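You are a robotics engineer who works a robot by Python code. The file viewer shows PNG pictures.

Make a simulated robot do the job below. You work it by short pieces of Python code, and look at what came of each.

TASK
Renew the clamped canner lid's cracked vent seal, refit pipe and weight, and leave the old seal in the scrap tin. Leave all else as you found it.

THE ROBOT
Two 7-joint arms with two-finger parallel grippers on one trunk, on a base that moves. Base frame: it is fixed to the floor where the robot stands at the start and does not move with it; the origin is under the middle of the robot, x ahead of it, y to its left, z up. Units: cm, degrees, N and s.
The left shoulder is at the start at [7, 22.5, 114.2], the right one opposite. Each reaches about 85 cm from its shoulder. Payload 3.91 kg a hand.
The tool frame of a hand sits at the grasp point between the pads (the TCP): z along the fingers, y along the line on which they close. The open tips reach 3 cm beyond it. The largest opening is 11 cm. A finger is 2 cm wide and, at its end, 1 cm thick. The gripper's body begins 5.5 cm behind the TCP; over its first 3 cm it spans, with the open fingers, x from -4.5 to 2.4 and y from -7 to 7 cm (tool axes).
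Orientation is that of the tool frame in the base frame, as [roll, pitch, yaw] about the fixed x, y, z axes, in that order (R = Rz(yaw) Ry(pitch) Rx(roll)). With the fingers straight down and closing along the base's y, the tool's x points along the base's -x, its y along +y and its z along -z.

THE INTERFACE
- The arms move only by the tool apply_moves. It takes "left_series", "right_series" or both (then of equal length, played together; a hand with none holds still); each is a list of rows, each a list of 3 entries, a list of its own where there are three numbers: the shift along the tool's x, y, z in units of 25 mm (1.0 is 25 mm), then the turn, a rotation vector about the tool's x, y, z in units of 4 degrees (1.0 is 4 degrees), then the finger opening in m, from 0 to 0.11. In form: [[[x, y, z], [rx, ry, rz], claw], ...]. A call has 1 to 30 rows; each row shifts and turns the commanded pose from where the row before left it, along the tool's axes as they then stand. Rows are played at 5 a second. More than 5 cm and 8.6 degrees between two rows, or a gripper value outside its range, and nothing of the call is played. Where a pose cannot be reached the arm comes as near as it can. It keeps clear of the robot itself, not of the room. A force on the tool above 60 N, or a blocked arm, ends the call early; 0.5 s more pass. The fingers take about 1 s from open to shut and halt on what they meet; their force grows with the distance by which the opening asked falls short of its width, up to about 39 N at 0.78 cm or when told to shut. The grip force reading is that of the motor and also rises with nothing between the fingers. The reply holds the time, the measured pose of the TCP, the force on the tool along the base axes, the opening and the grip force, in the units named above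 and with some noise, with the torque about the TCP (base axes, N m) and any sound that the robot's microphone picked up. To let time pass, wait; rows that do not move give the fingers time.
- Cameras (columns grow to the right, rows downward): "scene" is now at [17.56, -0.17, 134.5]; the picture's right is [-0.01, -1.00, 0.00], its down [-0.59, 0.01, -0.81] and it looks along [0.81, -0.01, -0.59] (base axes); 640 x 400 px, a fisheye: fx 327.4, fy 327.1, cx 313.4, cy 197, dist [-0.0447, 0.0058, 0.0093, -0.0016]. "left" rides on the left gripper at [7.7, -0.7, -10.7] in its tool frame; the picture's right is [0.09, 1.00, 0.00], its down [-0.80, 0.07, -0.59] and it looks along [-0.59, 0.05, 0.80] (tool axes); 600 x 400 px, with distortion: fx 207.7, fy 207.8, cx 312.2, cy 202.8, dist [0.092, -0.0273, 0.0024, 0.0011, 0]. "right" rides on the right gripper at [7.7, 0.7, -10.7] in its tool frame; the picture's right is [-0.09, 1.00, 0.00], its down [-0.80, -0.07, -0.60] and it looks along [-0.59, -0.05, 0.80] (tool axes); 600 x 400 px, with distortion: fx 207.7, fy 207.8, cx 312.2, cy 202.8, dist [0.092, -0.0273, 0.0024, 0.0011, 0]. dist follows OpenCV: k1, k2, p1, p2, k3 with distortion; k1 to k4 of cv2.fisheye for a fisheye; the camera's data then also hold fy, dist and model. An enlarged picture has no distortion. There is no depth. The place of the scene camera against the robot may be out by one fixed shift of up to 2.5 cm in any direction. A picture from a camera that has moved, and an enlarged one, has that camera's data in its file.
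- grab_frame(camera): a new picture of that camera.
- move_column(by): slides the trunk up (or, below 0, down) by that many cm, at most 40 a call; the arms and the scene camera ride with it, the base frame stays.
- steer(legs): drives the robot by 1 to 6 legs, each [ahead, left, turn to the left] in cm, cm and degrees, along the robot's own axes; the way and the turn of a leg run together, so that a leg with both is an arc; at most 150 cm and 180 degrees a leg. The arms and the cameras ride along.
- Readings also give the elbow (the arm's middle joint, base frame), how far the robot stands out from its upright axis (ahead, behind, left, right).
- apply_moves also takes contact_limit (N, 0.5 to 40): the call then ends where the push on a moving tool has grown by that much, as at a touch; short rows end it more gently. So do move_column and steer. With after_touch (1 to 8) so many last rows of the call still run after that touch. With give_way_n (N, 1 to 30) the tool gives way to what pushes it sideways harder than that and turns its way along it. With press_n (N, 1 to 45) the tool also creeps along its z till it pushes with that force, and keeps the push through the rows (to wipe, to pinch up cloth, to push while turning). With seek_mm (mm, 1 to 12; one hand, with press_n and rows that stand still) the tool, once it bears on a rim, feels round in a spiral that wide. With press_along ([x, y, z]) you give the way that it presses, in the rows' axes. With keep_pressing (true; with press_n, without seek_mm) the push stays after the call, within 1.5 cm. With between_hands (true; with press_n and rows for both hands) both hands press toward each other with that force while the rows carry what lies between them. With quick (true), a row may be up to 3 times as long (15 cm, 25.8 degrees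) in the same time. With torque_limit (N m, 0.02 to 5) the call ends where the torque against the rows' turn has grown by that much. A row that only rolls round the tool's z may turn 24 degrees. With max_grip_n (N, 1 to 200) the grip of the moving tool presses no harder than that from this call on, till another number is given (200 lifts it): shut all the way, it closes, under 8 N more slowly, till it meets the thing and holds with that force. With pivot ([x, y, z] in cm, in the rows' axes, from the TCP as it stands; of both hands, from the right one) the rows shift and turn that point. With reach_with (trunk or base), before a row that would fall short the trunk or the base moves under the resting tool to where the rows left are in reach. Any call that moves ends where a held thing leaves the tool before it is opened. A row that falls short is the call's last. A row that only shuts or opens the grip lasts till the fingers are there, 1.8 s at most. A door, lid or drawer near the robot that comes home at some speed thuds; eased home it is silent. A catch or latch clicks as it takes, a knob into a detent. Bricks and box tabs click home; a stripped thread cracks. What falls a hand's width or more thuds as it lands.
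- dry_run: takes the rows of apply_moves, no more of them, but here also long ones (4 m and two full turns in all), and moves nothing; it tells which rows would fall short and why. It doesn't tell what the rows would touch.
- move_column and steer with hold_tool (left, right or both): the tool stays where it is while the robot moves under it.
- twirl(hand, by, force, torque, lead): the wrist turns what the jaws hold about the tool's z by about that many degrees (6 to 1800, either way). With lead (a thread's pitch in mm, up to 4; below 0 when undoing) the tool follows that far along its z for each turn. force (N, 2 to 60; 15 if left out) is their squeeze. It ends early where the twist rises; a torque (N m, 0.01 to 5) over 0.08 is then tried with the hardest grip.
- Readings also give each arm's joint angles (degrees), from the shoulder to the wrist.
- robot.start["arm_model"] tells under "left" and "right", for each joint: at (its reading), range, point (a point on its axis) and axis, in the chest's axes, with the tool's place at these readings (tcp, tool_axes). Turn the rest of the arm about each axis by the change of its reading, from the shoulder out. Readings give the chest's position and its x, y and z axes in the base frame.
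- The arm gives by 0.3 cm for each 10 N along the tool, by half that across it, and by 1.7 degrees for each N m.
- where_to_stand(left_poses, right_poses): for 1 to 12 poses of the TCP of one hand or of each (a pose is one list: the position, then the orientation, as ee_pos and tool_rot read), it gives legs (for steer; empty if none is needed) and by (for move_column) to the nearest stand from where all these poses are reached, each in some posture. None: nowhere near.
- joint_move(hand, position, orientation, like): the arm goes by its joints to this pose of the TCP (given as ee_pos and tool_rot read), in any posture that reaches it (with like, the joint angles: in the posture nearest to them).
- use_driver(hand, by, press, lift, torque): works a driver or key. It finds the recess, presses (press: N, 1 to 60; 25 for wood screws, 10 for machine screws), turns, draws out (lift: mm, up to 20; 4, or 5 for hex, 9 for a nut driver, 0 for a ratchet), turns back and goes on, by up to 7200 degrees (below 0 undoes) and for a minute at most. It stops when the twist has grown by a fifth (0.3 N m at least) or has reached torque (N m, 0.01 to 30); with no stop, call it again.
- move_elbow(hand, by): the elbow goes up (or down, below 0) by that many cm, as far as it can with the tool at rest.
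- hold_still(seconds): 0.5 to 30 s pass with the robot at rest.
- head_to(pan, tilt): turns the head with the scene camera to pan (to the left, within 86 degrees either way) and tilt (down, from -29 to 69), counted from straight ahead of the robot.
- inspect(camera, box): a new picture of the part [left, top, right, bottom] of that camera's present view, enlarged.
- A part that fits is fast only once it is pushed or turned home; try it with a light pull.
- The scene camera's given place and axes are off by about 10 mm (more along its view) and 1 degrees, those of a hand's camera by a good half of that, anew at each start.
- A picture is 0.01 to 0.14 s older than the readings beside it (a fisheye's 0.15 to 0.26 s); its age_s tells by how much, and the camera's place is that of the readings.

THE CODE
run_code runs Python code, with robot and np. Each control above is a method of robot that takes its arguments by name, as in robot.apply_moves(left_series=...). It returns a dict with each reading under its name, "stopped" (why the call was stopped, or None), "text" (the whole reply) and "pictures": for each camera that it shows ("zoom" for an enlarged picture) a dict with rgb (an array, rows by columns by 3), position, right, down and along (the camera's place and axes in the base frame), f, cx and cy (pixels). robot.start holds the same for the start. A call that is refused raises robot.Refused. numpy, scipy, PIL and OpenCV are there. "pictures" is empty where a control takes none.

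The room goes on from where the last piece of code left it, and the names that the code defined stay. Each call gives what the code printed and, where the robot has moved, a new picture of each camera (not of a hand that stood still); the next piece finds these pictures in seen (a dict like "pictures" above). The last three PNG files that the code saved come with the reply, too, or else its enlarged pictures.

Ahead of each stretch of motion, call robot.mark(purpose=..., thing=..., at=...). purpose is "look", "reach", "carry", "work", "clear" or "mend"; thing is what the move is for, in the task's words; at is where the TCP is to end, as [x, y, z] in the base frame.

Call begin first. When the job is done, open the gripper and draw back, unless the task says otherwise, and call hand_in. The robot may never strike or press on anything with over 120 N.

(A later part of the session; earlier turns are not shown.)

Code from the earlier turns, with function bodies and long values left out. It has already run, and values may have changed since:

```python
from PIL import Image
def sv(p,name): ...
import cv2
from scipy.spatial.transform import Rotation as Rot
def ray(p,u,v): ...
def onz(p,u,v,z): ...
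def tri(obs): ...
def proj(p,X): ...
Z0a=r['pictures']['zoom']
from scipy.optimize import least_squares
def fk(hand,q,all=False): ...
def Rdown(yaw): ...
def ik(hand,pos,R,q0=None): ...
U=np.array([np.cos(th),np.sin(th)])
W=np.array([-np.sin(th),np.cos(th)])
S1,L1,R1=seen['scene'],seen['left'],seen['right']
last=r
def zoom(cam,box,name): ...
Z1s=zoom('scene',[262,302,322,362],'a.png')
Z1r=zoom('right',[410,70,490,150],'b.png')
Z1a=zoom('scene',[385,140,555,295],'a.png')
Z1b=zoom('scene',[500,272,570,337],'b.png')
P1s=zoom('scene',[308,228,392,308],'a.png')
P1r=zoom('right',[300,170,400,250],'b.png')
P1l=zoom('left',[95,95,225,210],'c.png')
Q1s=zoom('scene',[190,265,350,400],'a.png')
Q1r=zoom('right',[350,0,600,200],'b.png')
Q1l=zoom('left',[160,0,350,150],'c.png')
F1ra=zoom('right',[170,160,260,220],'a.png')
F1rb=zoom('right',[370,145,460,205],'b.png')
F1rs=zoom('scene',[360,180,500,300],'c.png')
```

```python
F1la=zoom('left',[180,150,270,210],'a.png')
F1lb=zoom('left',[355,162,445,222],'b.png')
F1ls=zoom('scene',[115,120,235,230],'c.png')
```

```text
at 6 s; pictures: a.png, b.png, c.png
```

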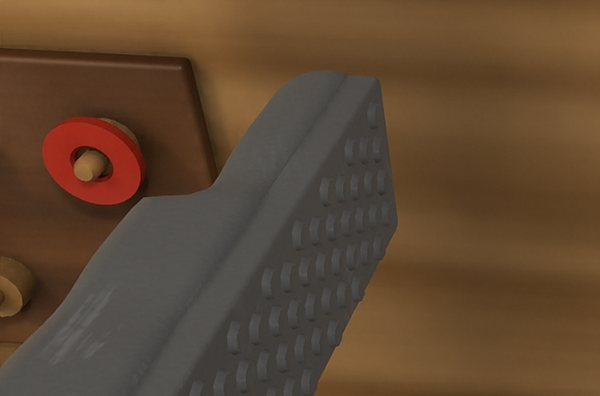

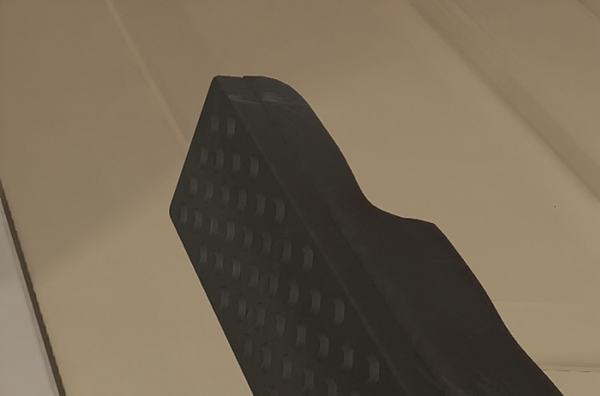

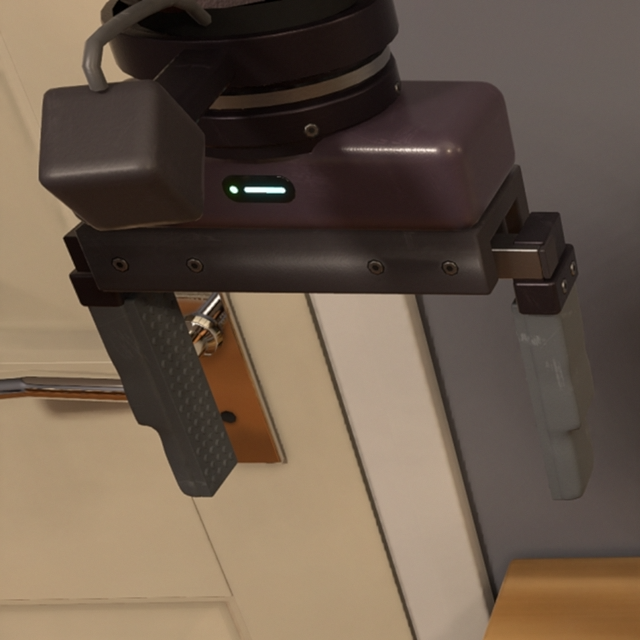

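```python
def pose(r,h): return np.array(r[h+'_ee_pos'],float),Rot.from_euler('xyz',r[h+'_tool_rot'],degrees=True).as_matrix()
OBS=[];TOB=[]
def ob(name,*lst):
    for cam,p,u,v in lst: OBS.append((name,cam,p,u,v))
def tob(rd,hand,key,cam,p,u,v): TOB.append((pose(rd,hand),rd[hand+'_width'],key,cam,p,u,v))
s,rr,l='scene','right','left'
ob('pegFR',(s,P1s,322,204),(rr,P1r,255,267),(l,P1l,309,272))
ob('pegFL',(s,P1s,161,206),(rr,P1r,365,258),(l,P1l,396,275))
ob('pegBR',(s,P1s,299,80),(rr,P1r,260,351),(l,P1l,339,348))
ob('pegBL',(s,P1s,147,82),(rr,P1r,362,343))
ob('newseal',(s,P1s,161,218),(rr,P1r,363,250),(l,P1l,400,272))
ob('orange',(s,P1s,522,456),(rr,P1r,148,100),(l,P1l,148,94))
ob('boltBR',(s,P1s,67,495),(rr,P1r,481,47),(l,P1l,378,78))
ob('boltBL',(s,Q1s,177,119),(l,Q1l,426,325))
ob('boltFR',(s,Q1s,535,483),(rr,Q1r,160,86))
ob('boltFL',(s,Q1s,82,497),(rr,Q1r,495,35))
ob('blue',(s,Q1s,204,317),(rr,Q1r,405,168),(l,Q1l,333,34))
ob('knob',(s,Z1s,337,226),(rr,Z1r,369,212))
ob('bFR',(s,P1s,424,319),(rr,P1r,186,193),(l,P1l,263,211))
ob('bFL',(s,P1s,68,324),(rr,P1r,423,174),(l,P1l,452,219))
ob('sheet',(s,F1rs,137,479),(rr,P1r,54,104),(l,P1l,128,106))
rd1=last
for hand,key,cam,p,u,v in [(rr,('f',1,-1),rr,F1ra,368,79),(rr,('f',-1,-1),rr,F1ra,422,236),(rr,('f',1,1),rr,F1rb,167,89),(rr,('f',-1,1),rr,F1rb,143,254),
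  (rr,('f',1,1),s,P1s,543,397),(rr,('f',1,-1),s,F1rs,437,443),(rr,('f',-1,-1),s,F1rs,413,399),
  (l,('f',1,-1),l,F1la,379,78),(l,('f',-1,-1),l,F1la,398,228),(l,('f',1,1),l,F1lb,215,76),(l,('f',-1,1),l,F1lb,169,212),
  (l,('f',1,1),s,F1ls,212,496),(l,('f',-1,1),s,F1ls,237,461),(l,('f',1,-1),s,F1ls,553,498),
  (rr,('s',1,-1),rr,R1,124,289),(rr,('s',0,-1),rr,R1,201,283),(rr,('s',0,1),rr,R1,391,273),(rr,('s',1,1),rr,R1,478,271),(rr,('s',1,1),s,F1rs,182,245),(rr,('s',0,1),s,F1rs,262,245),
  (l,('s',1,-1),l,L1,183,248),(l,('s',0,-1),l,L1,247,250),(l,('s',0,1),l,L1,390,258),(l,('s',1,1),l,L1,448,263),
  (l,('s',1,1),s,F1ls,120,264),(l,('s',0,1),s,F1ls,195,265),(l,('s',0,-1),s,F1ls,376,267),(l,('s',1,-1),s,F1ls,450,268)]: tob(rd1,hand,key,cam,p,u,v)
CAMS=['scene','right','left']; COR={c:np.zeros(6) for c in CAMS}; PT={}
def axes(p):
    A=np.array([p['right'],p['down'],p['along']],float).T; u_,_,vt=np.linalg.svd(A); return u_@vt
def cor(p,cam,c=None):
    c=COR[cam] if c is None else c
    A=axes(p); q=dict(p); q['position']=np.array(p['position'])+A@c[:3]
    B=A@Rot.from_rotvec(np.radians(c[3:])).as_matrix(); q['right'],q['down'],q['along']=B.T; return q
G0=np.array([1.0,0.05,3.0,2.4,2.9,5.2,-6.2]); GS=np.array([.1,.08,.05,.2,.5,.5,.5])
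def bundle(verbose=True):
    global G
    names=sorted({o[0] for o in OBS}); names=[n for n in names if sum(o[0]==n for o in OBS)>1]
    X0=[PT[n] if n in PT else tri([(cor(o[2],o[1]),o[3],o[4]) for o in OBS if o[0]==n])[0] for n in names]
    pre=[]
    for n,cam,p,u,v in OBS:
        if n in names:
            A=axes(p);o,d=ray(p,u,v);pre.append((names.index(n),None,CAMS.index(cam),A,o,A.T@d,np.hypot(1.2/p['f'],0.0008),n))
    for ps,w,key,cam,p,u,v in TOB:
        A=axes(p);o,d=ray(p,u,v);pre.append((None,(ps,w,key),CAMS.index(cam),A,o,A.T@d,np.hypot(1.2/p['f'],0.0015),key))
    def f(x,info=False):
        C=x[:18].reshape(3,6);g=x[18:25];X=x[25:].reshape(-1,3);out=[];inf=[]
        Rs=[Rot.from_rotvec(np.radians(c[3:])).as_matrix() for c in C]
        for i,t,ci,A,o,dc,sg,n in pre:
            if i is not None: P=X[i]
            else:
                (tp,tR),w,key=t
                P=tp+tR@(np.array([key[1]*g[0],key[2]*(w/2+g[1]),g[2]]) if key[0]=='f' else np.array([g[3],key[2]*g[4+key[1]],g[6]]))
            e=P-(o+A@C[ci,:3]); dist=np.linalg.norm(e); er=e/dist-A@Rs[ci]@dc
            out.append(er/sg); inf.append((n,CAMS[ci],round(float(np.linalg.norm(er)*dist*10),2),round(float(np.linalg.norm(er)/sg),1)))
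        if info: return inf
        pr=np.r_[C[0]/[1.2,1.2,1.5,1,1,1],C[1]/[.4,.4,.5,.6,.6,.6],C[2]/[.4,.4,.5,.6,.6,.6],(g-G0)/GS]
        return np.r_[np.concatenate(out),pr]
    so=least_squares(f,np.r_[np.concatenate([COR[c] for c in CAMS]),G0,np.ravel(X0)],loss='soft_l1',f_scale=2)
    x=so.x; sd=np.sqrt(np.diag(np.linalg.inv(so.jac.T@so.jac)))
    for i,c in enumerate(CAMS): COR[c]=x[6*i:6*i+6]
    G=x[18:25]
    for i,n in enumerate(names): PT[n]=x[25+3*i:28+3*i]
    if verbose:
        print(COR,G,'cost',so.cost)
        for i,n in enumerate(names): print(n,PT[n],sd[25+3*i:28+3*i])
        print([i for i in f(x,True) if i[3]>1.8])
bundle()
```

```text
{'scene': array([-0.48,  1.62, -0.1 ,  0.44,  0.28, -0.9 ]), 'right': array([ 0.31, -0.19,  1.04, -0.11, -0.37, -0.02]), 'left': array([-0.22,  0.09, -0.65,  0.06,  0.34,  0.12])} [ 0.97  0.08  3.    2.38  2.52  4.59 -6.4 ] cost 21.181464650047833
bFL [112.12 -14.87  86.48] [0.2  0.14 0.27]
bFR [106.78 -24.4   86.55] [0.2  0.19 0.3 ]
blue [99.54  9.33 94.12] [0.11 0.08 0.18]
boltBL [113.16   6.94  91.24] [0.19 0.11 0.3 ]
boltBR [104.04  -9.86  91.04] [0.14 0.1  0.2 ]
boltFL [96.27 16.02 91.41] [0.17 0.13 0.31]
boltFR [87.2  -0.69 91.16] [0.12 0.1  0.29]
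knob [94.99 -0.   99.93] [0.09 0.06 0.15]
newseal [113.1  -18.83  88.21] [0.2  0.16 0.27]
orange [ 99.71 -21.75  89.62] [0.16 0.15 0.25]
pegBL [118.19 -21.59  88.57] [0.39 0.23 0.43]
pegBR [115.53 -25.86  88.81] [0.23 0.2  0.31]
pegFL [113.08 -18.8   88.76] [0.2  0.15 0.27]
pegFR [110.67 -23.23  88.75] [0.2  0.18 0.28]
sheet [ 99.28 -26.43  86.34] [0.18 0.2  0.31]
[('boltBR', 'scene', 1.44, 2.4)]
at 6 s; pictures: none, as the robot has not moved
```

```python
def axis_meas(p,cam,ax,ul,ur,v1,v2=None):
    q=cor(p,cam); out=[]
    for u,v in ((ul,v1),(ur,v1 if v2 is None else v2)):
        o,d=ray(q,u,v); t=((np.array(ax[:2])-o[:2])@d[:2])/(d[:2]@d[:2]); out.append(o+t*d)
    c=(out[0]+out[1])/2; return c,np.linalg.norm(out[0]-out[1])
ax=PT['knob']
for n,a in dict(knobtop=(294,368,296),knobbot=(294,368,318),neck=(302,354,340),wtop=(276,384,358),wbot=(278,382,405),nuttop=(291,367,430),nutbot=(291,366,462),sealtop=(286,370,462),sealbot=(286,370,470),bossbot=(301,355,492)).items():
    print(n,axis_meas(Z0a,'scene',ax,*a))
for n,a in dict(knob=(269,406,240),wtop=(241,438,305,295),seal=(272,418,425,420)).items():
    print(n,axis_meas(Z1s,'scene',ax,*a))
gb=tri([(cor(Z1s,s),69,158),(cor(Z1r,rr),385,362),(cor(Z0a,s),268,381)]);print('gauge base',gb)
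gh=tri([(cor(Q1s,s),298,135),(cor(Q1r,rr),346,304),(cor(Z0a,s),256,238),(cor(Q1l,l),235,210)]);print('gauge face',gh)
print(axis_meas(Q1s,s,gh[0],238,360,136),axis_meas(Q1l,l,gh[0],165,304,209,213))
def overlay(p,cam,circs,name,pts=(),k=1):
    q=cor(p,cam); im=np.ascontiguousarray(p['rgb']).astype('uint8').copy()
    if k!=1: im=cv2.resize(im,None,fx=k,fy=k,interpolation=cv2.INTER_CUBIC)
    for c,rad in circs:
        for t in np.linspace(0,2*np.pi,48,endpoint=False):
            u,v=(proj(q,np.array(c)+rad*np.array([np.cos(t),np.sin(t),0]))+.5)*k-.5; cv2.circle(im,(int(round(u)),int(round(v))),1,(0,255,0),-1)
    for X in pts:
        u,v=(proj(q,X)+.5)*k-.5; cv2.drawMarker(im,(int(round(u)),int(round(v))),(0,255,255),cv2.MARKER_CROSS,9,1)
    Image.fromarray(im).save(name)
print('tin',[onz(cor(Z1b,s),u,v,89) for u,v in [(178,322),(446,385),(350,205)]],[onz(cor(Z1b,s),u,v,85.6) for u,v in [(145,360),(402,422)]])
T1r=zoom('right',[55,115,235,235],'a.png')
```

```text
knobtop (array([94.97, -0.42, 99.66]), np.float64(2.5825759610345758))
knobbot (array([94.97, -0.43, 98.84]), np.float64(2.5973860506353765))
neck (array([94.98, -0.34, 98.01]), np.float64(1.8359347393789938))
wtop (array([94.94, -0.41, 97.34]), np.float64(3.8294835303027894))
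wbot (array([94.94, -0.44, 95.52]), np.float64(3.7340142394646407))
nuttop (array([94.96, -0.41, 94.52]), np.float64(2.747722497149071))
nutbot (array([94.96, -0.41, 93.23]), np.float64(2.7350787919419726))
sealtop (array([94.96, -0.39, 93.24]), np.float64(3.0630382960780445))
sealbot (array([94.96, -0.39, 92.91]), np.float64(3.0696881234114657))
bossbot (array([94.98, -0.41, 92.  ]), np.float64(1.9856744895341771))
knob (array([94.94,  0.03, 99.61]), np.float64(2.6019799024076984))
wtop (array([94.87,  0.07, 97.7 ]), np.float64(3.80865583411392))
seal (array([94.91,  0.04, 93.08]), np.float64(2.9960698237938317))
gauge base (array([104.27,   2.21,  92.07]), [0.22946429443747804, 0.21602850319774894, 0.254492860381206])
gauge face (array([103.37,   2.65,  98.43]), [0.172809368804831, 0.10803195543773898, 0.27412263247351354, 0.056092889929634356])
(array([103.16,   2.77,  98.59]), np.float64(5.950299628171244)) (array([103.7 ,   2.79,  96.54]), np.float64(17.266235466721348))
tin [array([ 74.64, -43.71,  89.  ]), array([ 67.66, -50.32,  89.  ]), array([ 73.58, -56.71,  89.  ])] [array([ 74.65, -44.13,  85.6 ]), array([ 67.66, -50.75,  85.6 ])]
at 6 s; pictures: a.png
```

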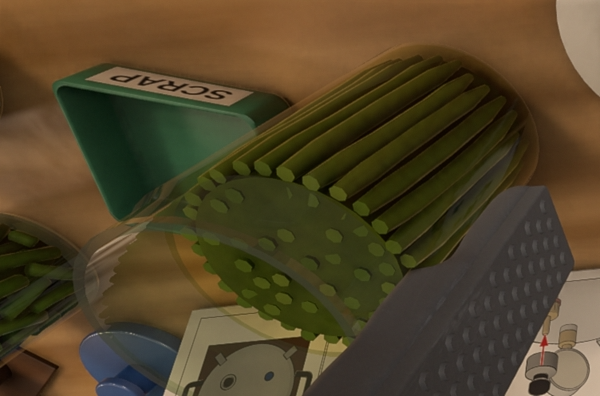

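```python
V=np.array([94.95,0.03]); HD=-30.4
def uw(p): d=np.array(p[:2])-V; return np.array([d@U,d@W,p[2]])
def xyz(u,w,z): return np.r_[V+u*U+w*W,z]
c1=cor(S1,s)
for n,(u,v,z) in dict(boardBR=(335,289,87.5),boardFR=(346,395,87.5),handle=(357,337,89),whiteL=(403,340,87),whiteR=(455,343,87),whiteF=(430,366,85.6),edge=(480,385,85.6),edge2=(560,360,85.6),jar=(482,318,85.6),jar2=(583,320,85.6),jar3=(567,279,85.6)).items(): print(n,uw(onz(c1,u,v,z)))
for n in ('newseal','orange','blue'): print(n,uw(PT[n]))
for a,b in [((446,385),(54,82)),((350,205),(116,220)),((380,414),(116,67)),((187,367),(237,88))]:
    x,e=tri([(cor(Z1b,s),*a),(cor(T1r,rr),*b)]);print('tin',uw(x),e)
x,e=tri([(cor(Z1a,s),445,436),(cor(T1r,rr),205,310)]);print('jar top',uw(x),e)
from scipy.interpolate import PchipInterpolator
from scipy.spatial.transform import Slerp
def RY(y): return Rdown(HD+y)
def curve(pts,rad):
    pts=[np.array(p,float) for p in pts]; out=[pts[0]]
    for i in range(1,len(pts)-1):
        a,b,c=pts[i-1:i+2]; la,lc=np.linalg.norm(a-b),np.linalg.norm(c-b); rd=rad[i-1] if np.ndim(rad) else rad
        ra=min(rd,la*(.95 if i==1 else .5)); rc=min(rd,lc*(.95 if i==len(pts)-2 else .5))
        p0=b+(a-b)/la*ra;p2=b+(c-b)/lc*rc
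        out+=[(1-t)**2*p0+2*t*(1-t)*b+t*t*p2 for t in np.linspace(0,1,12)]
    out.append(pts[-1]); out=np.array(out); L=np.r_[0,np.cumsum(np.linalg.norm(np.diff(out,axis=0),axis=1)+1e-9)]
    return out,L
GR={'left':0.11,'right':0.11}
def plan(hand,way,R=None,grip=None,n=None,speed=14,rad=4,tspan=(0,1),gspan=(0,.8)):
    p0,R0_=pose(last,hand); R=R0_ if R is None else R
    P,L=curve([p0]+list(way),rad); rv=Rot.from_matrix(R0_.T@R).as_rotvec(); ang=np.degrees(np.linalg.norm(rv))
    need=int(max(2,np.ceil(L[-1]/speed*5+1),np.ceil(L[-1]*1.5/4.8),np.ceil(ang*1.6/8/(tspan[1]-tspan[0]))))
    if n is None: return need
    g0=GR[hand]; g1=g0 if grip is None else grip; rows=[];p,Rc=p0,R0_
    for k in range(1,n+1):
        t=k/n; a=3*t*t-2*t**3
        pn=np.array([np.interp(a*L[-1],L,P[:,i]) for i in range(3)])
        Rn=R0_@Rot.from_rotvec(rv*np.clip((a-tspan[0])/(tspan[1]-tspan[0]),0,1)).as_matrix()
        g=g0+(g1-g0)*np.clip((a-gspan[0])/(gspan[1]-gspan[0]),0,1)
        rows.append([(Rc.T@(pn-p)/2.5).tolist(),(np.degrees(Rot.from_matrix(Rc.T@Rn).as_rotvec())/4).tolist(),float(g)]);p,Rc=pn,Rn
    return rows
def show(r,hands=('left','right')):
    print('t',r['time'],'stopped',r['stopped'])
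    for h in hands: print(' ',h,r[h+'_ee_pos'],uw(r[h+'_ee_pos']),r[h+'_tool_rot'],'F',r[h+'_ft_force'],'M',r[h+'_moment'],'w',r[h+'_width'],r[h+'_grasp_force'],r[h+'_joint angles'])
    for ln in r['text'].split('\n'):
        if not ln.startswith(('left_','right_','time','trunk','robot x','stands','chest','head')): print('  |',ln)
def go(left=None,right=None,dry=False,**kw):
    global last
    sp={h:a for h,a in (('left',left),('right',right)) if a}
    n=min(30,max(plan(h,**a) for h,a in sp.items()))
    rows={h+'_series':plan(h,n=n,**a) for h,a in sp.items()}
    if dry: print(n,robot.dry_run(**rows)['text']); return
    r=robot.apply_moves(**rows,**kw); last={**last,**r}
    for h in sp: GR[h]=rows[h+'_series'][-1][2]
    show(r,sp); return r
def grip(hand,w,n=1,**kw):
    global last
    r=robot.apply_moves(**{hand+'_series':[[[0,0,0],[0,0,0],w]]*n},**kw); last={**last,**r}; GR[hand]=w; show(r,[hand]); return r
go(left=dict(way=[xyz(1,22,110)],R=RY(-15),grip=.05),right=dict(way=[xyz(0,0,111),xyz(0,0,104.5)],R=RY(25),grip=.06,rad=6),dry=True)
```

```text
boardBR [16.49 -7.75 87.5 ]
boardFR [-7.26 -8.56 87.5 ]
handle [  3.79 -11.05  89.  ]
whiteL [  3.59 -20.2   87.  ]
whiteR [  1.5  -30.78  87.  ]
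whiteF [ -2.18 -25.05  85.6 ]
edge [ -8.24 -34.44  85.6 ]
edge2 [ -7.87 -56.56  85.6 ]
jar [  7.37 -39.83  85.6 ]
jar2 [  0.45 -70.24  85.6 ]
jar3 [ 14.42 -72.76  85.6 ]
newseal [25.21 -7.03 88.21]
orange [ 15.15 -16.35  89.62]
blue [-0.77 10.34 94.12]
tin [  1.87 -56.88  89.25] [0.062122281181518205, 0.06212228118151355]
tin [  9.56 -58.44  90.07] [0.08355328509040671, 0.08355328509039892]
tin [  2.04 -55.85  86.66] [0.02853493190765389, 0.028534931907658143]
tin [  3.   -47.59  88.79] [0.25563871184870895, 0.25563871184871256]
jar top [  4.64 -36.76 107.15] [0.18299260073459586, 0.18299260073459608]
9 every row is in reach
at 6 s; pictures: scene
```

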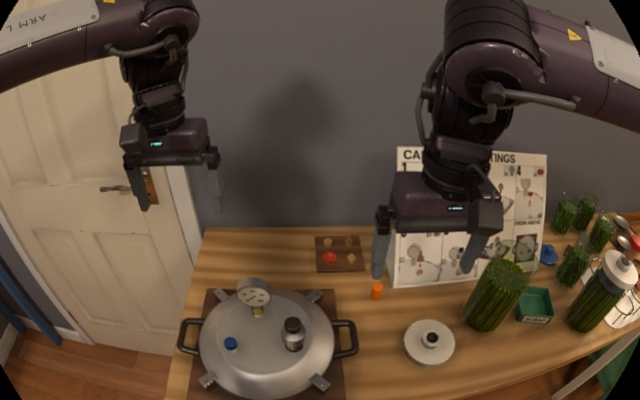

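```python
robot.mark(purpose='reach',thing='weight',at=xyz(0,0,99).tolist())
r=go(left=dict(way=[xyz(1,22,110)],R=RY(-15),grip=.05),right=dict(way=[xyz(0,0,111),xyz(0,0,104.5)],R=RY(28),grip=.06,rad=6))
```

```text
t 8.8 stopped None
  left [106.82, 18.59, 109.99] [  0.81  22.02 109.99] [-179.8, 0.0, 134.7] F [0.2, 0.1, 0.0] M [-0.02, 0.0, 0.0] w 4.98 0.1 [148.7, 45.0, -135.7, 115.3, -74.6, 34.6, 133.9]
  right [94.82, 0.17, 104.63] [ -0.18   0.05 104.63] [179.8, 0.1, 177.4] F [0.4, -0.4, 0.0] M [0.0, 0.02, 0.01] w 5.98 0.1 [129.4, 6.0, -116.1, 102.3, -60.3, 33.5, 158.5]
  | left joints allow a turn about the tool's z of: [300.0, -40.0]
  | right joints allow a turn about the tool's z of: [20.0, -350.0]
at 9 s; pictures: scene, right, left
```

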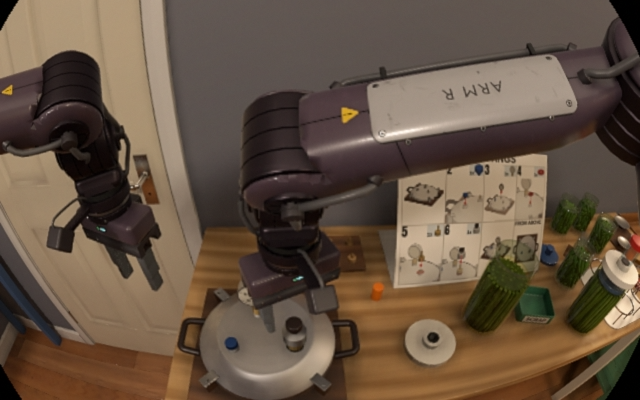

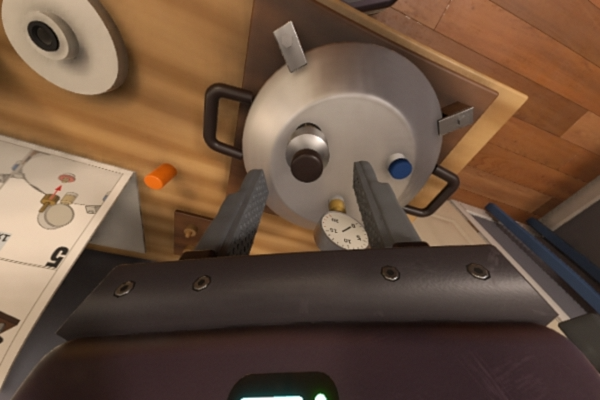

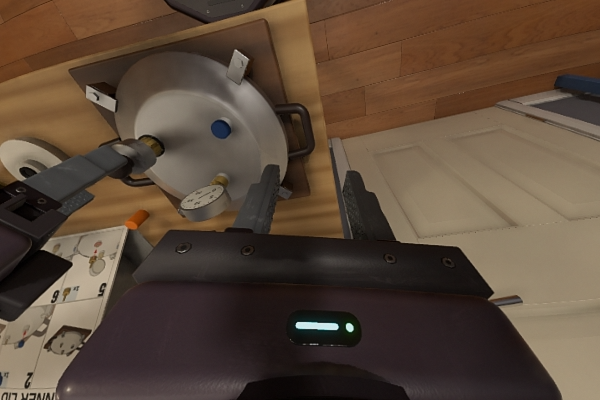

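```python
S2,L2,R2=seen['scene'],seen['left'],seen['right']; rd2=dict(last)
Z2r=zoom('right',[240,110,380,203],'a.png')
Z2l=zoom('left',[75,40,300,230],'b.png')
_=zoom('scene',[390,150,550,290],'c.png')
print(last['chest position'],S2['position'],S1['position'],last['robot x, y, heading'])
for n in PT: print(n,proj(cor(R2,rr),PT[n]),proj(cor(Z2l,l),PT[n]),proj(cor(Z2r,rr),PT[n]))
```

```text
[57.48, 19.21, 122.05] [ 72.26  10.45 142.47] [ 72.3   10.27 142.51] [57.07, 19.4, -30.3]
bFL [242.15 227.98] [346.53 398.36] [ 10.28 502.06]
bFR [175.19 211.5 ] [254.08 412.45] [-263.91  430.4 ]
blue [400.11 171.11] [358.11 186.05] [682.19 260.1 ]
boltBL [368.51 240.08] [493.45 321.93] [549.73 553.79]
boltBR [248.85 205.48] [281.89 357.31] [ 37.98 406.17]
boltFL [463.94 122.16] [397.04  48.83] [934.48  61.28]
boltFR [287.73  41.97] [109.23 122.28] [ 207.3  -273.49]
knob [307.06 170.1 ] [143.82 269.26] [287.24 254.01]
newseal [219.53 241.09] [327.05 431.46] [-83.18 556.5 ]
orange [153.8  183.42] [180.65 383.47] [-348.32  313.4 ]
pegBL [215.11 262.25] [350.44 466.98] [-99.87 644.6 ]
pegBR [185.82 256.81] [308.62 472.69] [-218.93  619.53]
pegFL [218.44 243.34] [324.9  435.16] [-87.55 565.88]
pegFR [187.14 236.52] [282.59 441.37] [-215.14  535.4 ]
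sheet [134.36 172.76] [177.35 381.36] [-423.58  269.86]
at 9 s; pictures: a.png, b.png, c.png
```

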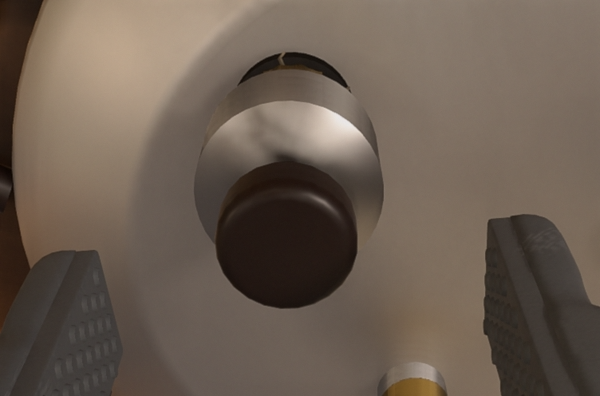

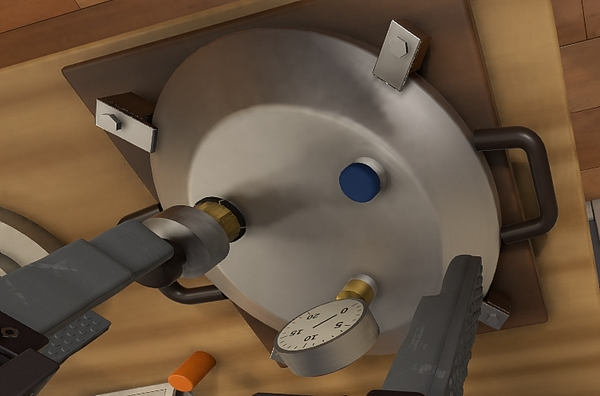

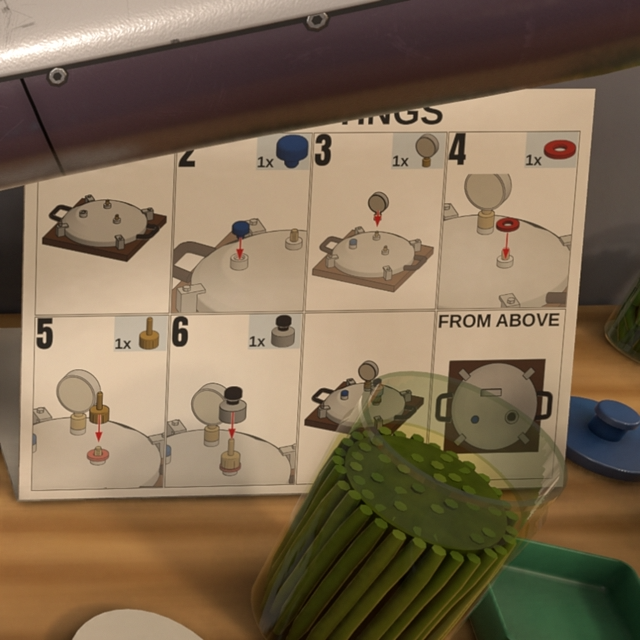

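```python
Q2r=zoom('right',[260,10,490,190],'a.png')
P2r=zoom('right',[110,150,240,255],'b.png')
Y2l=zoom('left',[95,115,185,185],'c.png')
for n in PT: print(n,proj(cor(Q2r,rr),PT[n]),proj(cor(P2r,rr),PT[n]))
```

```text
bFL [  3.81 481.99] [537.19 294.41]
bFR [-143.31  443.55] [294.07 230.88]
blue [364.32 352.18] [1132.93   79.88]
boltBL [293.24 509.75] [1015.48  340.28]
boltBR [ 18.67 430.55] [561.75 209.39]
boltFL [499.68 245.5 ] [1356.63  -96.41]
boltFR [109.52  65.88] [ 711.87 -393.23]
knob [152.41 348.91] [782.75  74.48]
newseal [-46.34 511.2 ] [454.32 342.68]
orange [-188.59  380.77] [219.24 127.14]
pegBL [-55.29 558.47] [439.52 420.8 ]
pegBR [-119.17  545.02] [333.96 398.57]
pegFL [-48.68 516.24] [450.44 351.  ]
pegFR [-117.14  499.88] [337.32 323.97]
sheet [-228.97  357.41] [152.51  88.53]
at 9 s; pictures: a.png, b.png, c.png
```

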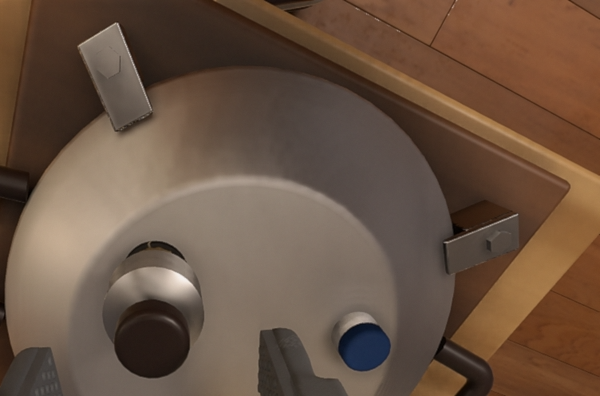

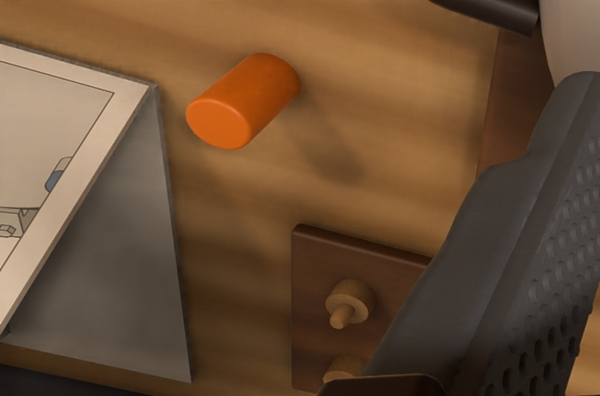

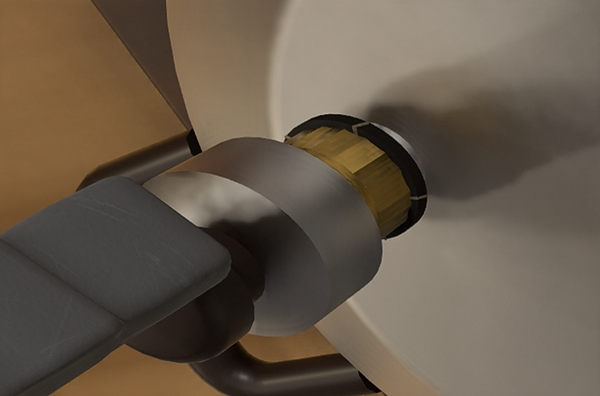

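```python
for p in (R2,Z2r,Q2r,P2r): print(p['position'],p['along']*100)
ob('knob',(rr,Z2r,287,251)); ob('blue',(rr,Q2r,365,350),(l,Z2l,358,184)); ob('boltFR',(rr,Q2r,108,63),(l,Z2l,108,122)); ob('boltFL',(rr,Q2r,502,242),(l,Z2l,397,47))
ob('orange',(rr,P2r,218,124),(l,Z2l,181,382)); ob('bFR',(rr,P2r,294,229)); ob('pegFR',(rr,P2r,337,322)); ob('sheet',(rr,P2r,152,86)); ob('boltBL',(l,Z2l,494,320))
tob(rd2,rr,('f',1,-1),rr,Z2r,97,251);tob(rd2,rr,('f',-1,-1),rr,Z2r,122,352);tob(rd2,rr,('f',1,1),rr,Z2r,489,219);tob(rd2,rr,('f',-1,1),rr,Z2r,486,322)
bundle()
for n,a in dict(knob=(216,358,246,240),wtop=(194,384,188,186)).items(): print(n,axis_meas(Z2r,rr,PT['knob'],*a))
V0=PT['knob'][:2]
cs=[([*V0,97.6],1.9),([*V0,95.6],1.9),([*V0,93.2],1.5),([*V0,92.8],1.5)]
overlay(Y2l,l,cs,'a.png',k=1.5);overlay(Z2r,rr,cs,'b.png',k=1.5);overlay(Z1s,s,cs,'c.png')
```

```text
[ 86.95   1.2  115.36] [ 59.29  -7.53 -80.18]
[ 86.95   1.2  115.36] [ 59.29  -7.53 -80.18]
[ 86.95   1.2  115.36] [ 59.29  -7.53 -80.18]
[ 86.95   1.2  115.36] [ 59.29  -7.53 -80.18]
{'scene': array([-0.48,  1.55, -0.14,  0.36,  0.29, -0.94]), 'right': array([ 0.31, -0.15,  1.05, -0.05, -0.41, -0.11]), 'left': array([-0.23,  0.11, -0.68,  0.1 ,  0.35,  0.12])} [ 0.97  0.1   3.    2.37  2.52  4.58 -6.42] cost 35.27516153122906
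bFL [112.1  -14.89  86.42] [0.14 0.1  0.19]
bFR [106.76 -24.43  86.51] [0.13 0.14 0.19]
blue [99.49  9.35 94.05] [0.06 0.05 0.11]
boltBL [113.19   6.95  91.06] [0.12 0.08 0.21]
boltBR [104.02  -9.88  91.  ] [0.1  0.07 0.16]
boltFL [96.19 16.06 91.37] [0.07 0.06 0.13]
boltFR [87.14 -0.73 91.18] [0.06 0.05 0.16]
knob [94.99 -0.02 99.88] [0.07 0.03 0.13]
newseal [113.09 -18.85  88.16] [0.14 0.11 0.19]
orange [ 99.67 -21.79  89.59] [0.1  0.1  0.15]
pegBL [118.15 -21.6   88.54] [0.35 0.19 0.37]
pegBR [115.52 -25.88  88.77] [0.17 0.15 0.21]
pegFL [113.06 -18.82  88.72] [0.14 0.11 0.19]
pegFR [110.65 -23.25  88.71] [0.13 0.12 0.17]
sheet [ 99.25 -26.46  86.33] [0.11 0.14 0.18]
[('boltBR', 'scene', 1.51, 2.5), (('f', -1, -1), 'right', 0.64, 2.2), (('f', 1, 1), 'right', 0.59, 2.0), (('f', -1, 1), 'right', 0.97, 3.1)]
knob (array([94.78,  0.03, 99.98]), np.float64(2.5768976288651047))
wtop (array([94.53,  0.08, 98.14]), np.float64(3.709163891564492))
at 9 s; pictures: a.png, b.png, c.png
```

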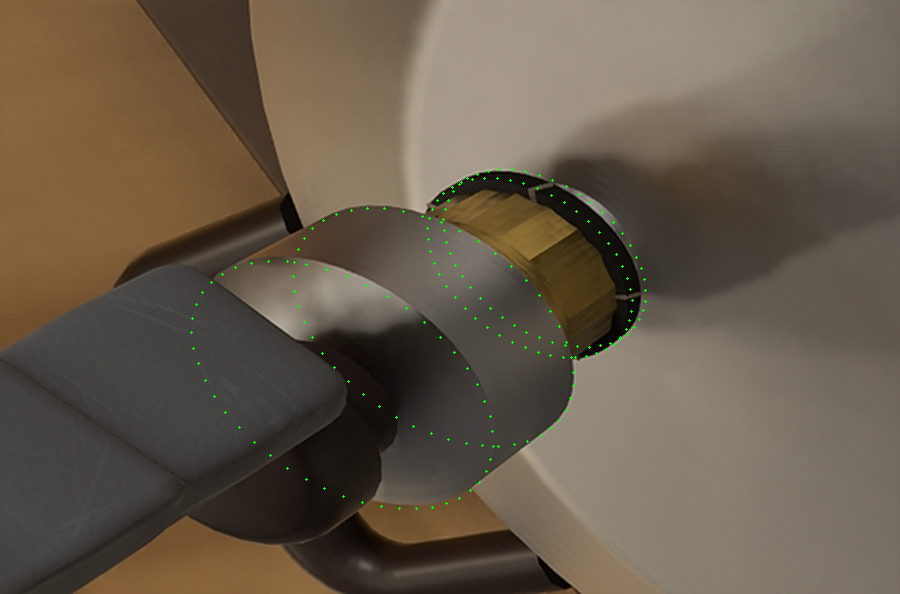

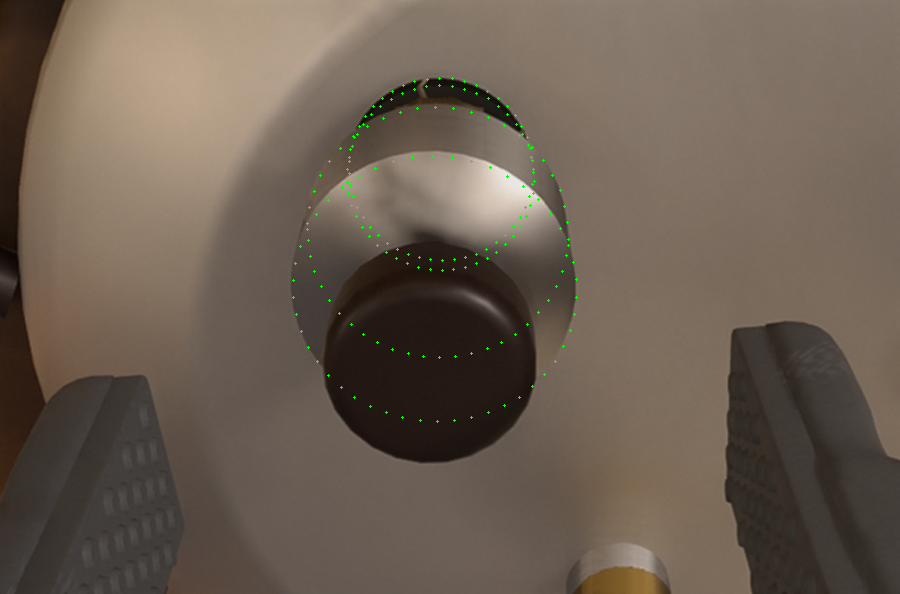

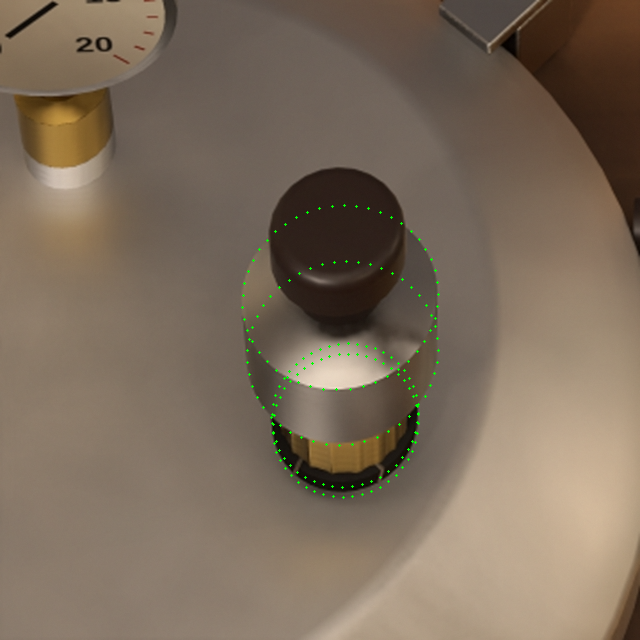

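```python
V=np.array([94.95,0.0])
r=go(right=dict(way=[xyz(0,0,98.95)],R=RY(28),speed=6))
r=grip('right',0.0,max_grip_n=20)
```

```text
t 10.3 stopped None
  right [95.05, -0.15, 98.97] [ 0.16 -0.08 98.97] [-179.6, -0.3, 177.9] F [0.0, -0.4, 0.7] M [0.0, 0.0, 0.02] w 5.98 0.0 [123.3, 3.7, -120.2, 101.6, -56.8, 27.2, 158.8]
  | right joints allow a turn about the tool's z of: [20.0, -180.0]
t 11.9 stopped None
  right [95.01, -0.02, 98.96] [ 0.06  0.01 98.96] [-179.8, -0.1, 177.9] F [0.1, 0.8, 0.5] M [-0.03, 0.03, 0.01] w 3.72 18.6 [123.3, 3.9, -120.0, 101.9, -56.8, 26.9, 158.8]
  | right joints allow a turn about the tool's z of: [20.0, -180.0]
at 12 s; pictures: scene, right
```

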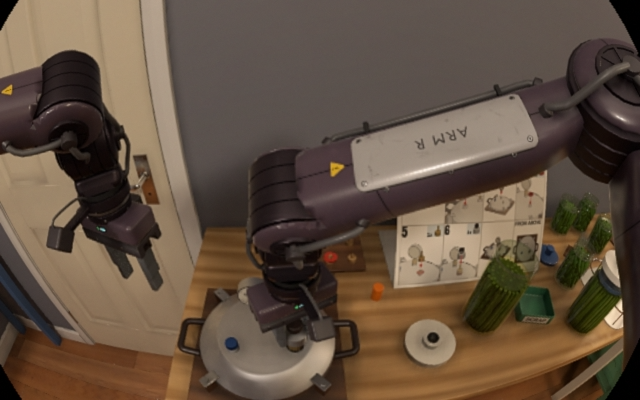

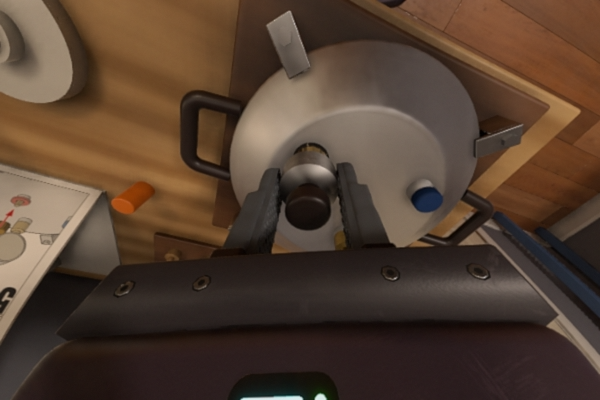

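```python
Wgrasp=pose(last,'right'); rd3=dict(last)
Z3r=zoom('right',[240,135,380,235],'a.png'); Z3l=zoom('left',[95,115,185,185],'b.png')
robot.mark(purpose='carry',thing='weight',at=xyz(-2.5,-15,89).tolist())
r=go(right=dict(way=[Wgrasp[0]+[0,0,4.5]],R=RY(28),speed=4))
Z4l=zoom('left',[95,115,185,185],'c.png')
```

```text
t 13.8 stopped None
  right [94.84, -0.05, 103.57] [ -0.07  -0.1  103.57] [180.0, 0.1, 177.7] F [0.0, 0.9, -1.7] M [0.03, -0.03, 0.01] w 3.72 18.5 [127.7, 6.0, -116.4, 102.2, -60.5, 31.9, 158.0]
  | right joints allow a turn about the tool's z of: [20.0, -350.0]
at 14 s; pictures: scene, right, a.png, b.png, c.png
```

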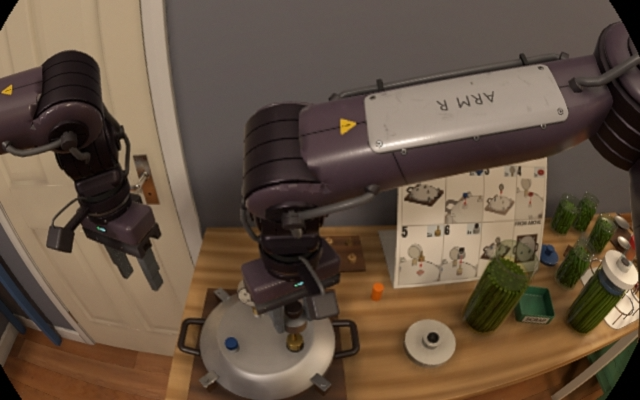

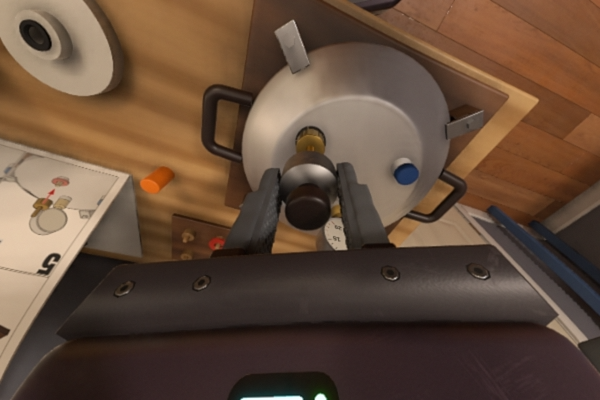

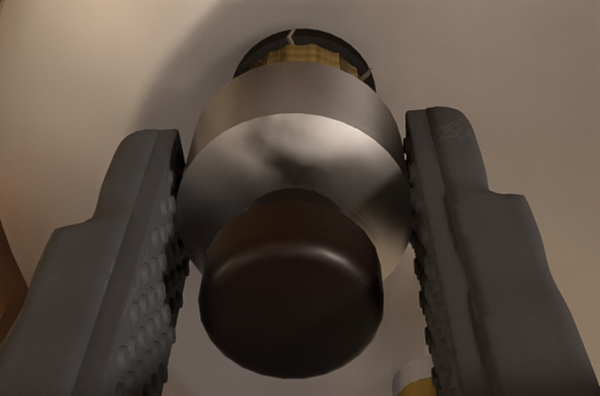

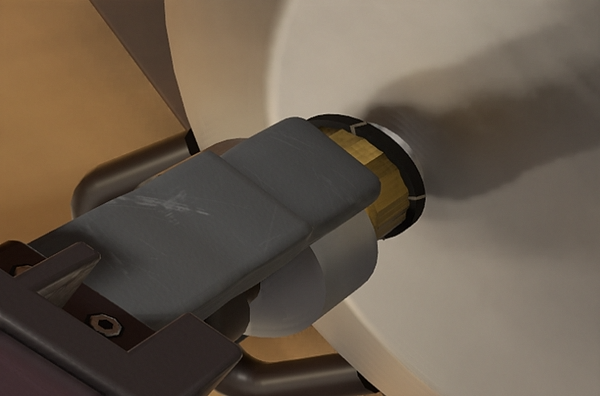

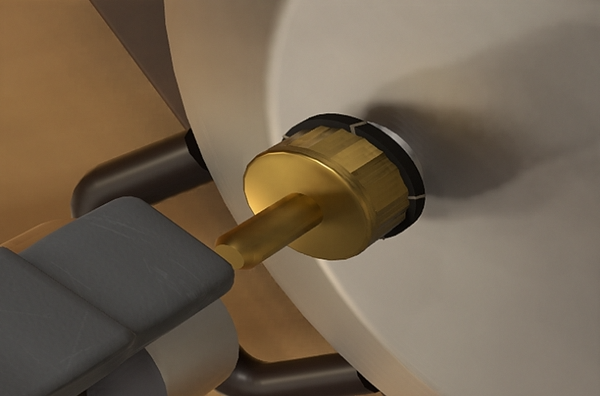

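```python
print('pipe tip',axis_meas(Z4l,l,V,228,229,258),'nut top',axis_meas(Z4l,l,V,305,306,206))
r=go(right=dict(way=[xyz(-2.5,-15.2,102),xyz(-2.5,-15.2,90.2)],R=RY(28),speed=12,rad=7))
r=go(right=dict(way=[xyz(-2.5,-15.2,88.6)],R=RY(28),speed=1.3),contact_limit=3)
```

```text
pipe tip (array([94.98, -0.01, 97.56]), np.float64(0.02062841883182289)) nut top (array([94.94,  0.  , 94.91]), np.float64(0.02430441545538605))
t 16.0 stopped stopped in row 10 (right hand): the held thing left the tool; the commanded pose is now the measured one
  right [85.25, -11.79, 93.88] [ -2.37 -15.08  93.88] [-179.9, -0.4, 177.7] F [0.1, -0.4, 0.6] M [-0.02, -0.01, 0.05] w 3.02 0.2 [116.4, 32.5, -123.8, 119.8, -63.2, 10.2, 145.1]
  | right joints allow a turn about the tool's z of: [30.0, -320.0]
  | heard: thud
  | stopped in row 10 (right hand): the held thing left the tool; the commanded pose is now the measured one
t 17.8 stopped stopped in row 6 (right hand): the force on the tool changed by as much as was asked; the commanded pose now lies on the row's line, as far along as the tool got
  right [85.23, -11.66, 93.36] [ -2.46 -14.98  93.36] [-180.0, -0.6, 177.7] F [-0.6, 0.1, 1.0] M [-0.01, 0.0, 0.01] w 0.07 0.0 [115.6, 32.1, -124.0, 119.2, -63.0, 9.8, 144.9]
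  | right joints allow a turn about the tool's z of: [30.0, -320.0]
  | stopped in row 6 (right hand): the force on the tool changed by as much as was asked; the commanded pose now lies on the row's line, as far along as the tool got
at 18 s; pictures: scene, right
```

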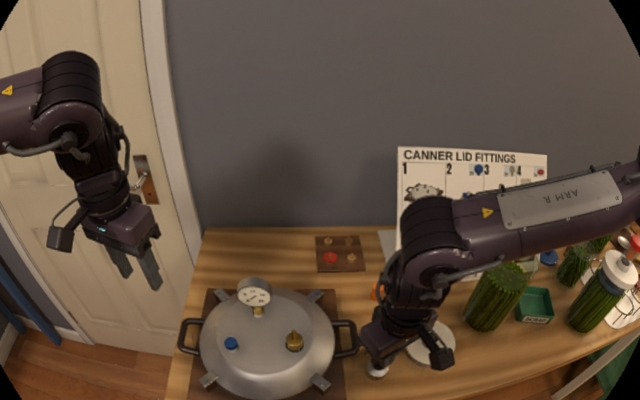

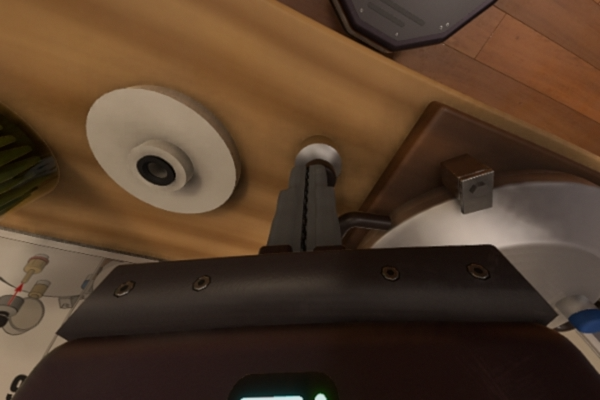

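```python
S5,R5=seen['scene'],seen['right']; rd5=dict(last)
Z5s=zoom('scene',[345,330,415,400],'a.png'); Z5r=zoom('right',[255,115,385,205],'b.png'); Z5l=zoom('left',[10,80,170,220],'c.png')
```

```text
at 18 s; pictures: a.png, b.png, c.png
```

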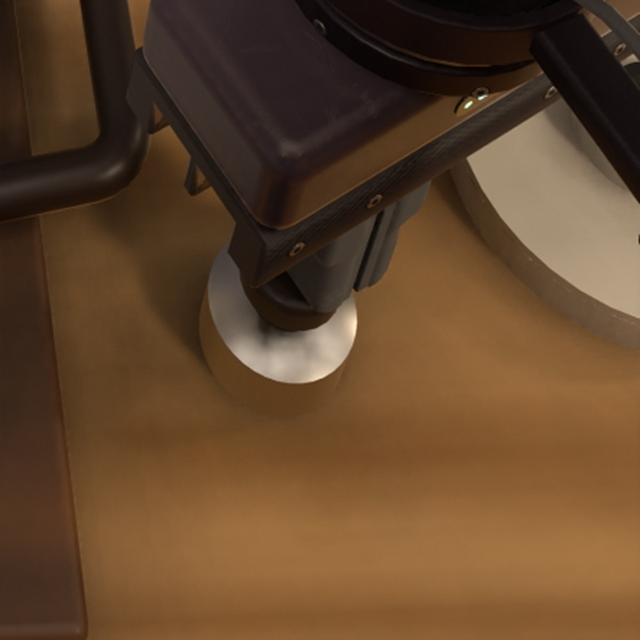

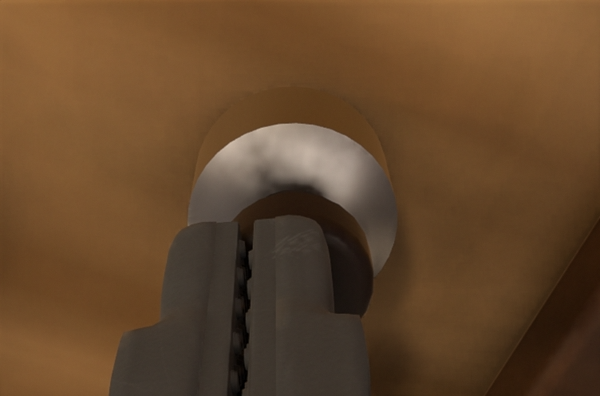

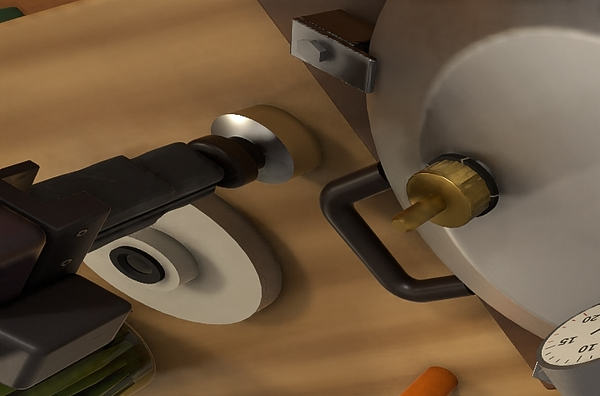

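```python
from scipy.ndimage import map_coordinates,gaussian_filter
def edgepts(p,cam,c,rad,arc=(0,360),search=8,step=6):
    # arc: degrees counted from the side that faces the camera
    q=cor(p,cam); im=gaussian_filter(np.asarray(p['rgb'],float),(0.8,0.8,0)); c=np.array(c,float); out=[]
    a0=np.arctan2(*(q['position']-c)[[1,0]])
    arcs=arc if isinstance(arc,list) else [arc]
    for t in np.concatenate([np.radians(np.arange(a,b,step)) for a,b in arcs])+a0:
        e=lambda t:proj(q,c+rad*np.array([np.cos(t),np.sin(t),0]))
        x=e(t);tg=e(t+.01)-e(t-.01);nn=np.array([tg[1],-tg[0]])/np.linalg.norm(tg)
        ss=np.arange(-search,search+.01,.25);P=x+ss[:,None]*nn
        if P.min()<0 or P[:,0].max()>im.shape[1]-1 or P[:,1].max()>im.shape[0]-1: continue
        pr=np.array([map_coordinates(im[...,k],[P[:,1],P[:,0]],order=1) for k in range(3)])
        g=np.linalg.norm(pr[:,6:]-pr[:,:-6],axis=0);k=g.argmax()
        if g[k]>6 and 0<k<len(g)-1: out.append(P[k+3])
    return out
def fitcirc(views,c,rad,fixz=False,fixr=True,search=(10,4)):
    c=np.array(c,float)
    for se in search:
        rays=[ray(cor(p,cam),*e) for p,cam,arc in views for e in edgepts(p,cam,c,rad,arc,se)]
        O=np.array([a for a,b in rays]);D=np.array([b for a,b in rays]); z0,r0=c[2],rad
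        def f(x):
            P=O+D*((x[2]-O[:,2])/D[:,2])[:,None]
            return np.r_[np.linalg.norm(P[:,:2]-x[:2],axis=1)-x[3],(x[2]-z0)*(300 if fixz else 0),(x[3]-r0)*(300 if fixr else 0)]
        so=least_squares(f,np.r_[c,rad],loss='cauchy',f_scale=.03);c,rad=so.x[:3],so.x[3]
    return c,round(float(rad),3),len(O),round(float(np.median(np.abs(so.fun))),3)
x,e=tri([(cor(Z5s,s),282,309),(cor(Z5r,rr),293,220),(cor(Z5l,l),252,148)]);print(x,e)
vw=[(Z5s,s,(-100,90)),(Z5r,rr,(-80,80)),(Z5l,l,(-100,100))]
print(fitcirc(vw,x,1.9,fixr=False))
for v_ in vw: print(fitcirc([v_],[*x[:2],87.7],1.9,fixz=True))
robot.mark(purpose='reach',thing='vent pipe',at=xyz(0,0,96.45).tolist())
A=dict(left=dict(way=[xyz(0,0,108),xyz(0,0,101)],R=RY(-100),grip=.045,rad=5,tspan=(0,.95)),right=dict(way=[xyz(-2.4,-15,97),xyz(-1,-20,100)],R=RY(15),grip=.05,gspan=(.3,1)))
go(**A,dry=True)
r=go(**A)
```

```text
[ 85.49 -11.05  88.  ] [0.037691559146240665, 0.12996860506648938, 0.11453680704635633]
(array([ 85.56, -11.1 ,  87.92]), 1.834, 70, 0.028)
(array([ 85.66, -11.27,  87.7 ]), 1.9, 32, 0.005)
(array([ 85.77, -11.12,  87.7 ]), 1.9, 11, 0.013)
(array([ 85.37, -11.31,  87.7 ]), 1.9, 34, 0.01)
18 every row is in reach
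t 22.8 stopped None
  left [95.09, -0.14, 100.89] [  0.19  -0.05 100.89] [179.8, 0.0, 49.7] F [0.2, -0.2, -0.1] M [-0.03, -0.01, 0.02] w 4.7 0.1 [132.4, 9.7, -127.1, 109.6, -49.6, 30.1, 87.0]
  right [83.79, -16.9, 100.04] [ -1.04 -20.23 100.04] [179.7, 0.3, 164.7] F [-0.1, -0.4, 0.5] M [-0.02, 0.0, -0.01] w 5.03 0.1 [124.4, 43.2, -121.7, 121.1, -71.1, 17.0, 148.9]
  | left joints allow a turn about the tool's z of: [270.0, -90.0]
  | right joints allow a turn about the tool's z of: [20.0, -320.0]
at 23 s; pictures: scene, right, left
```

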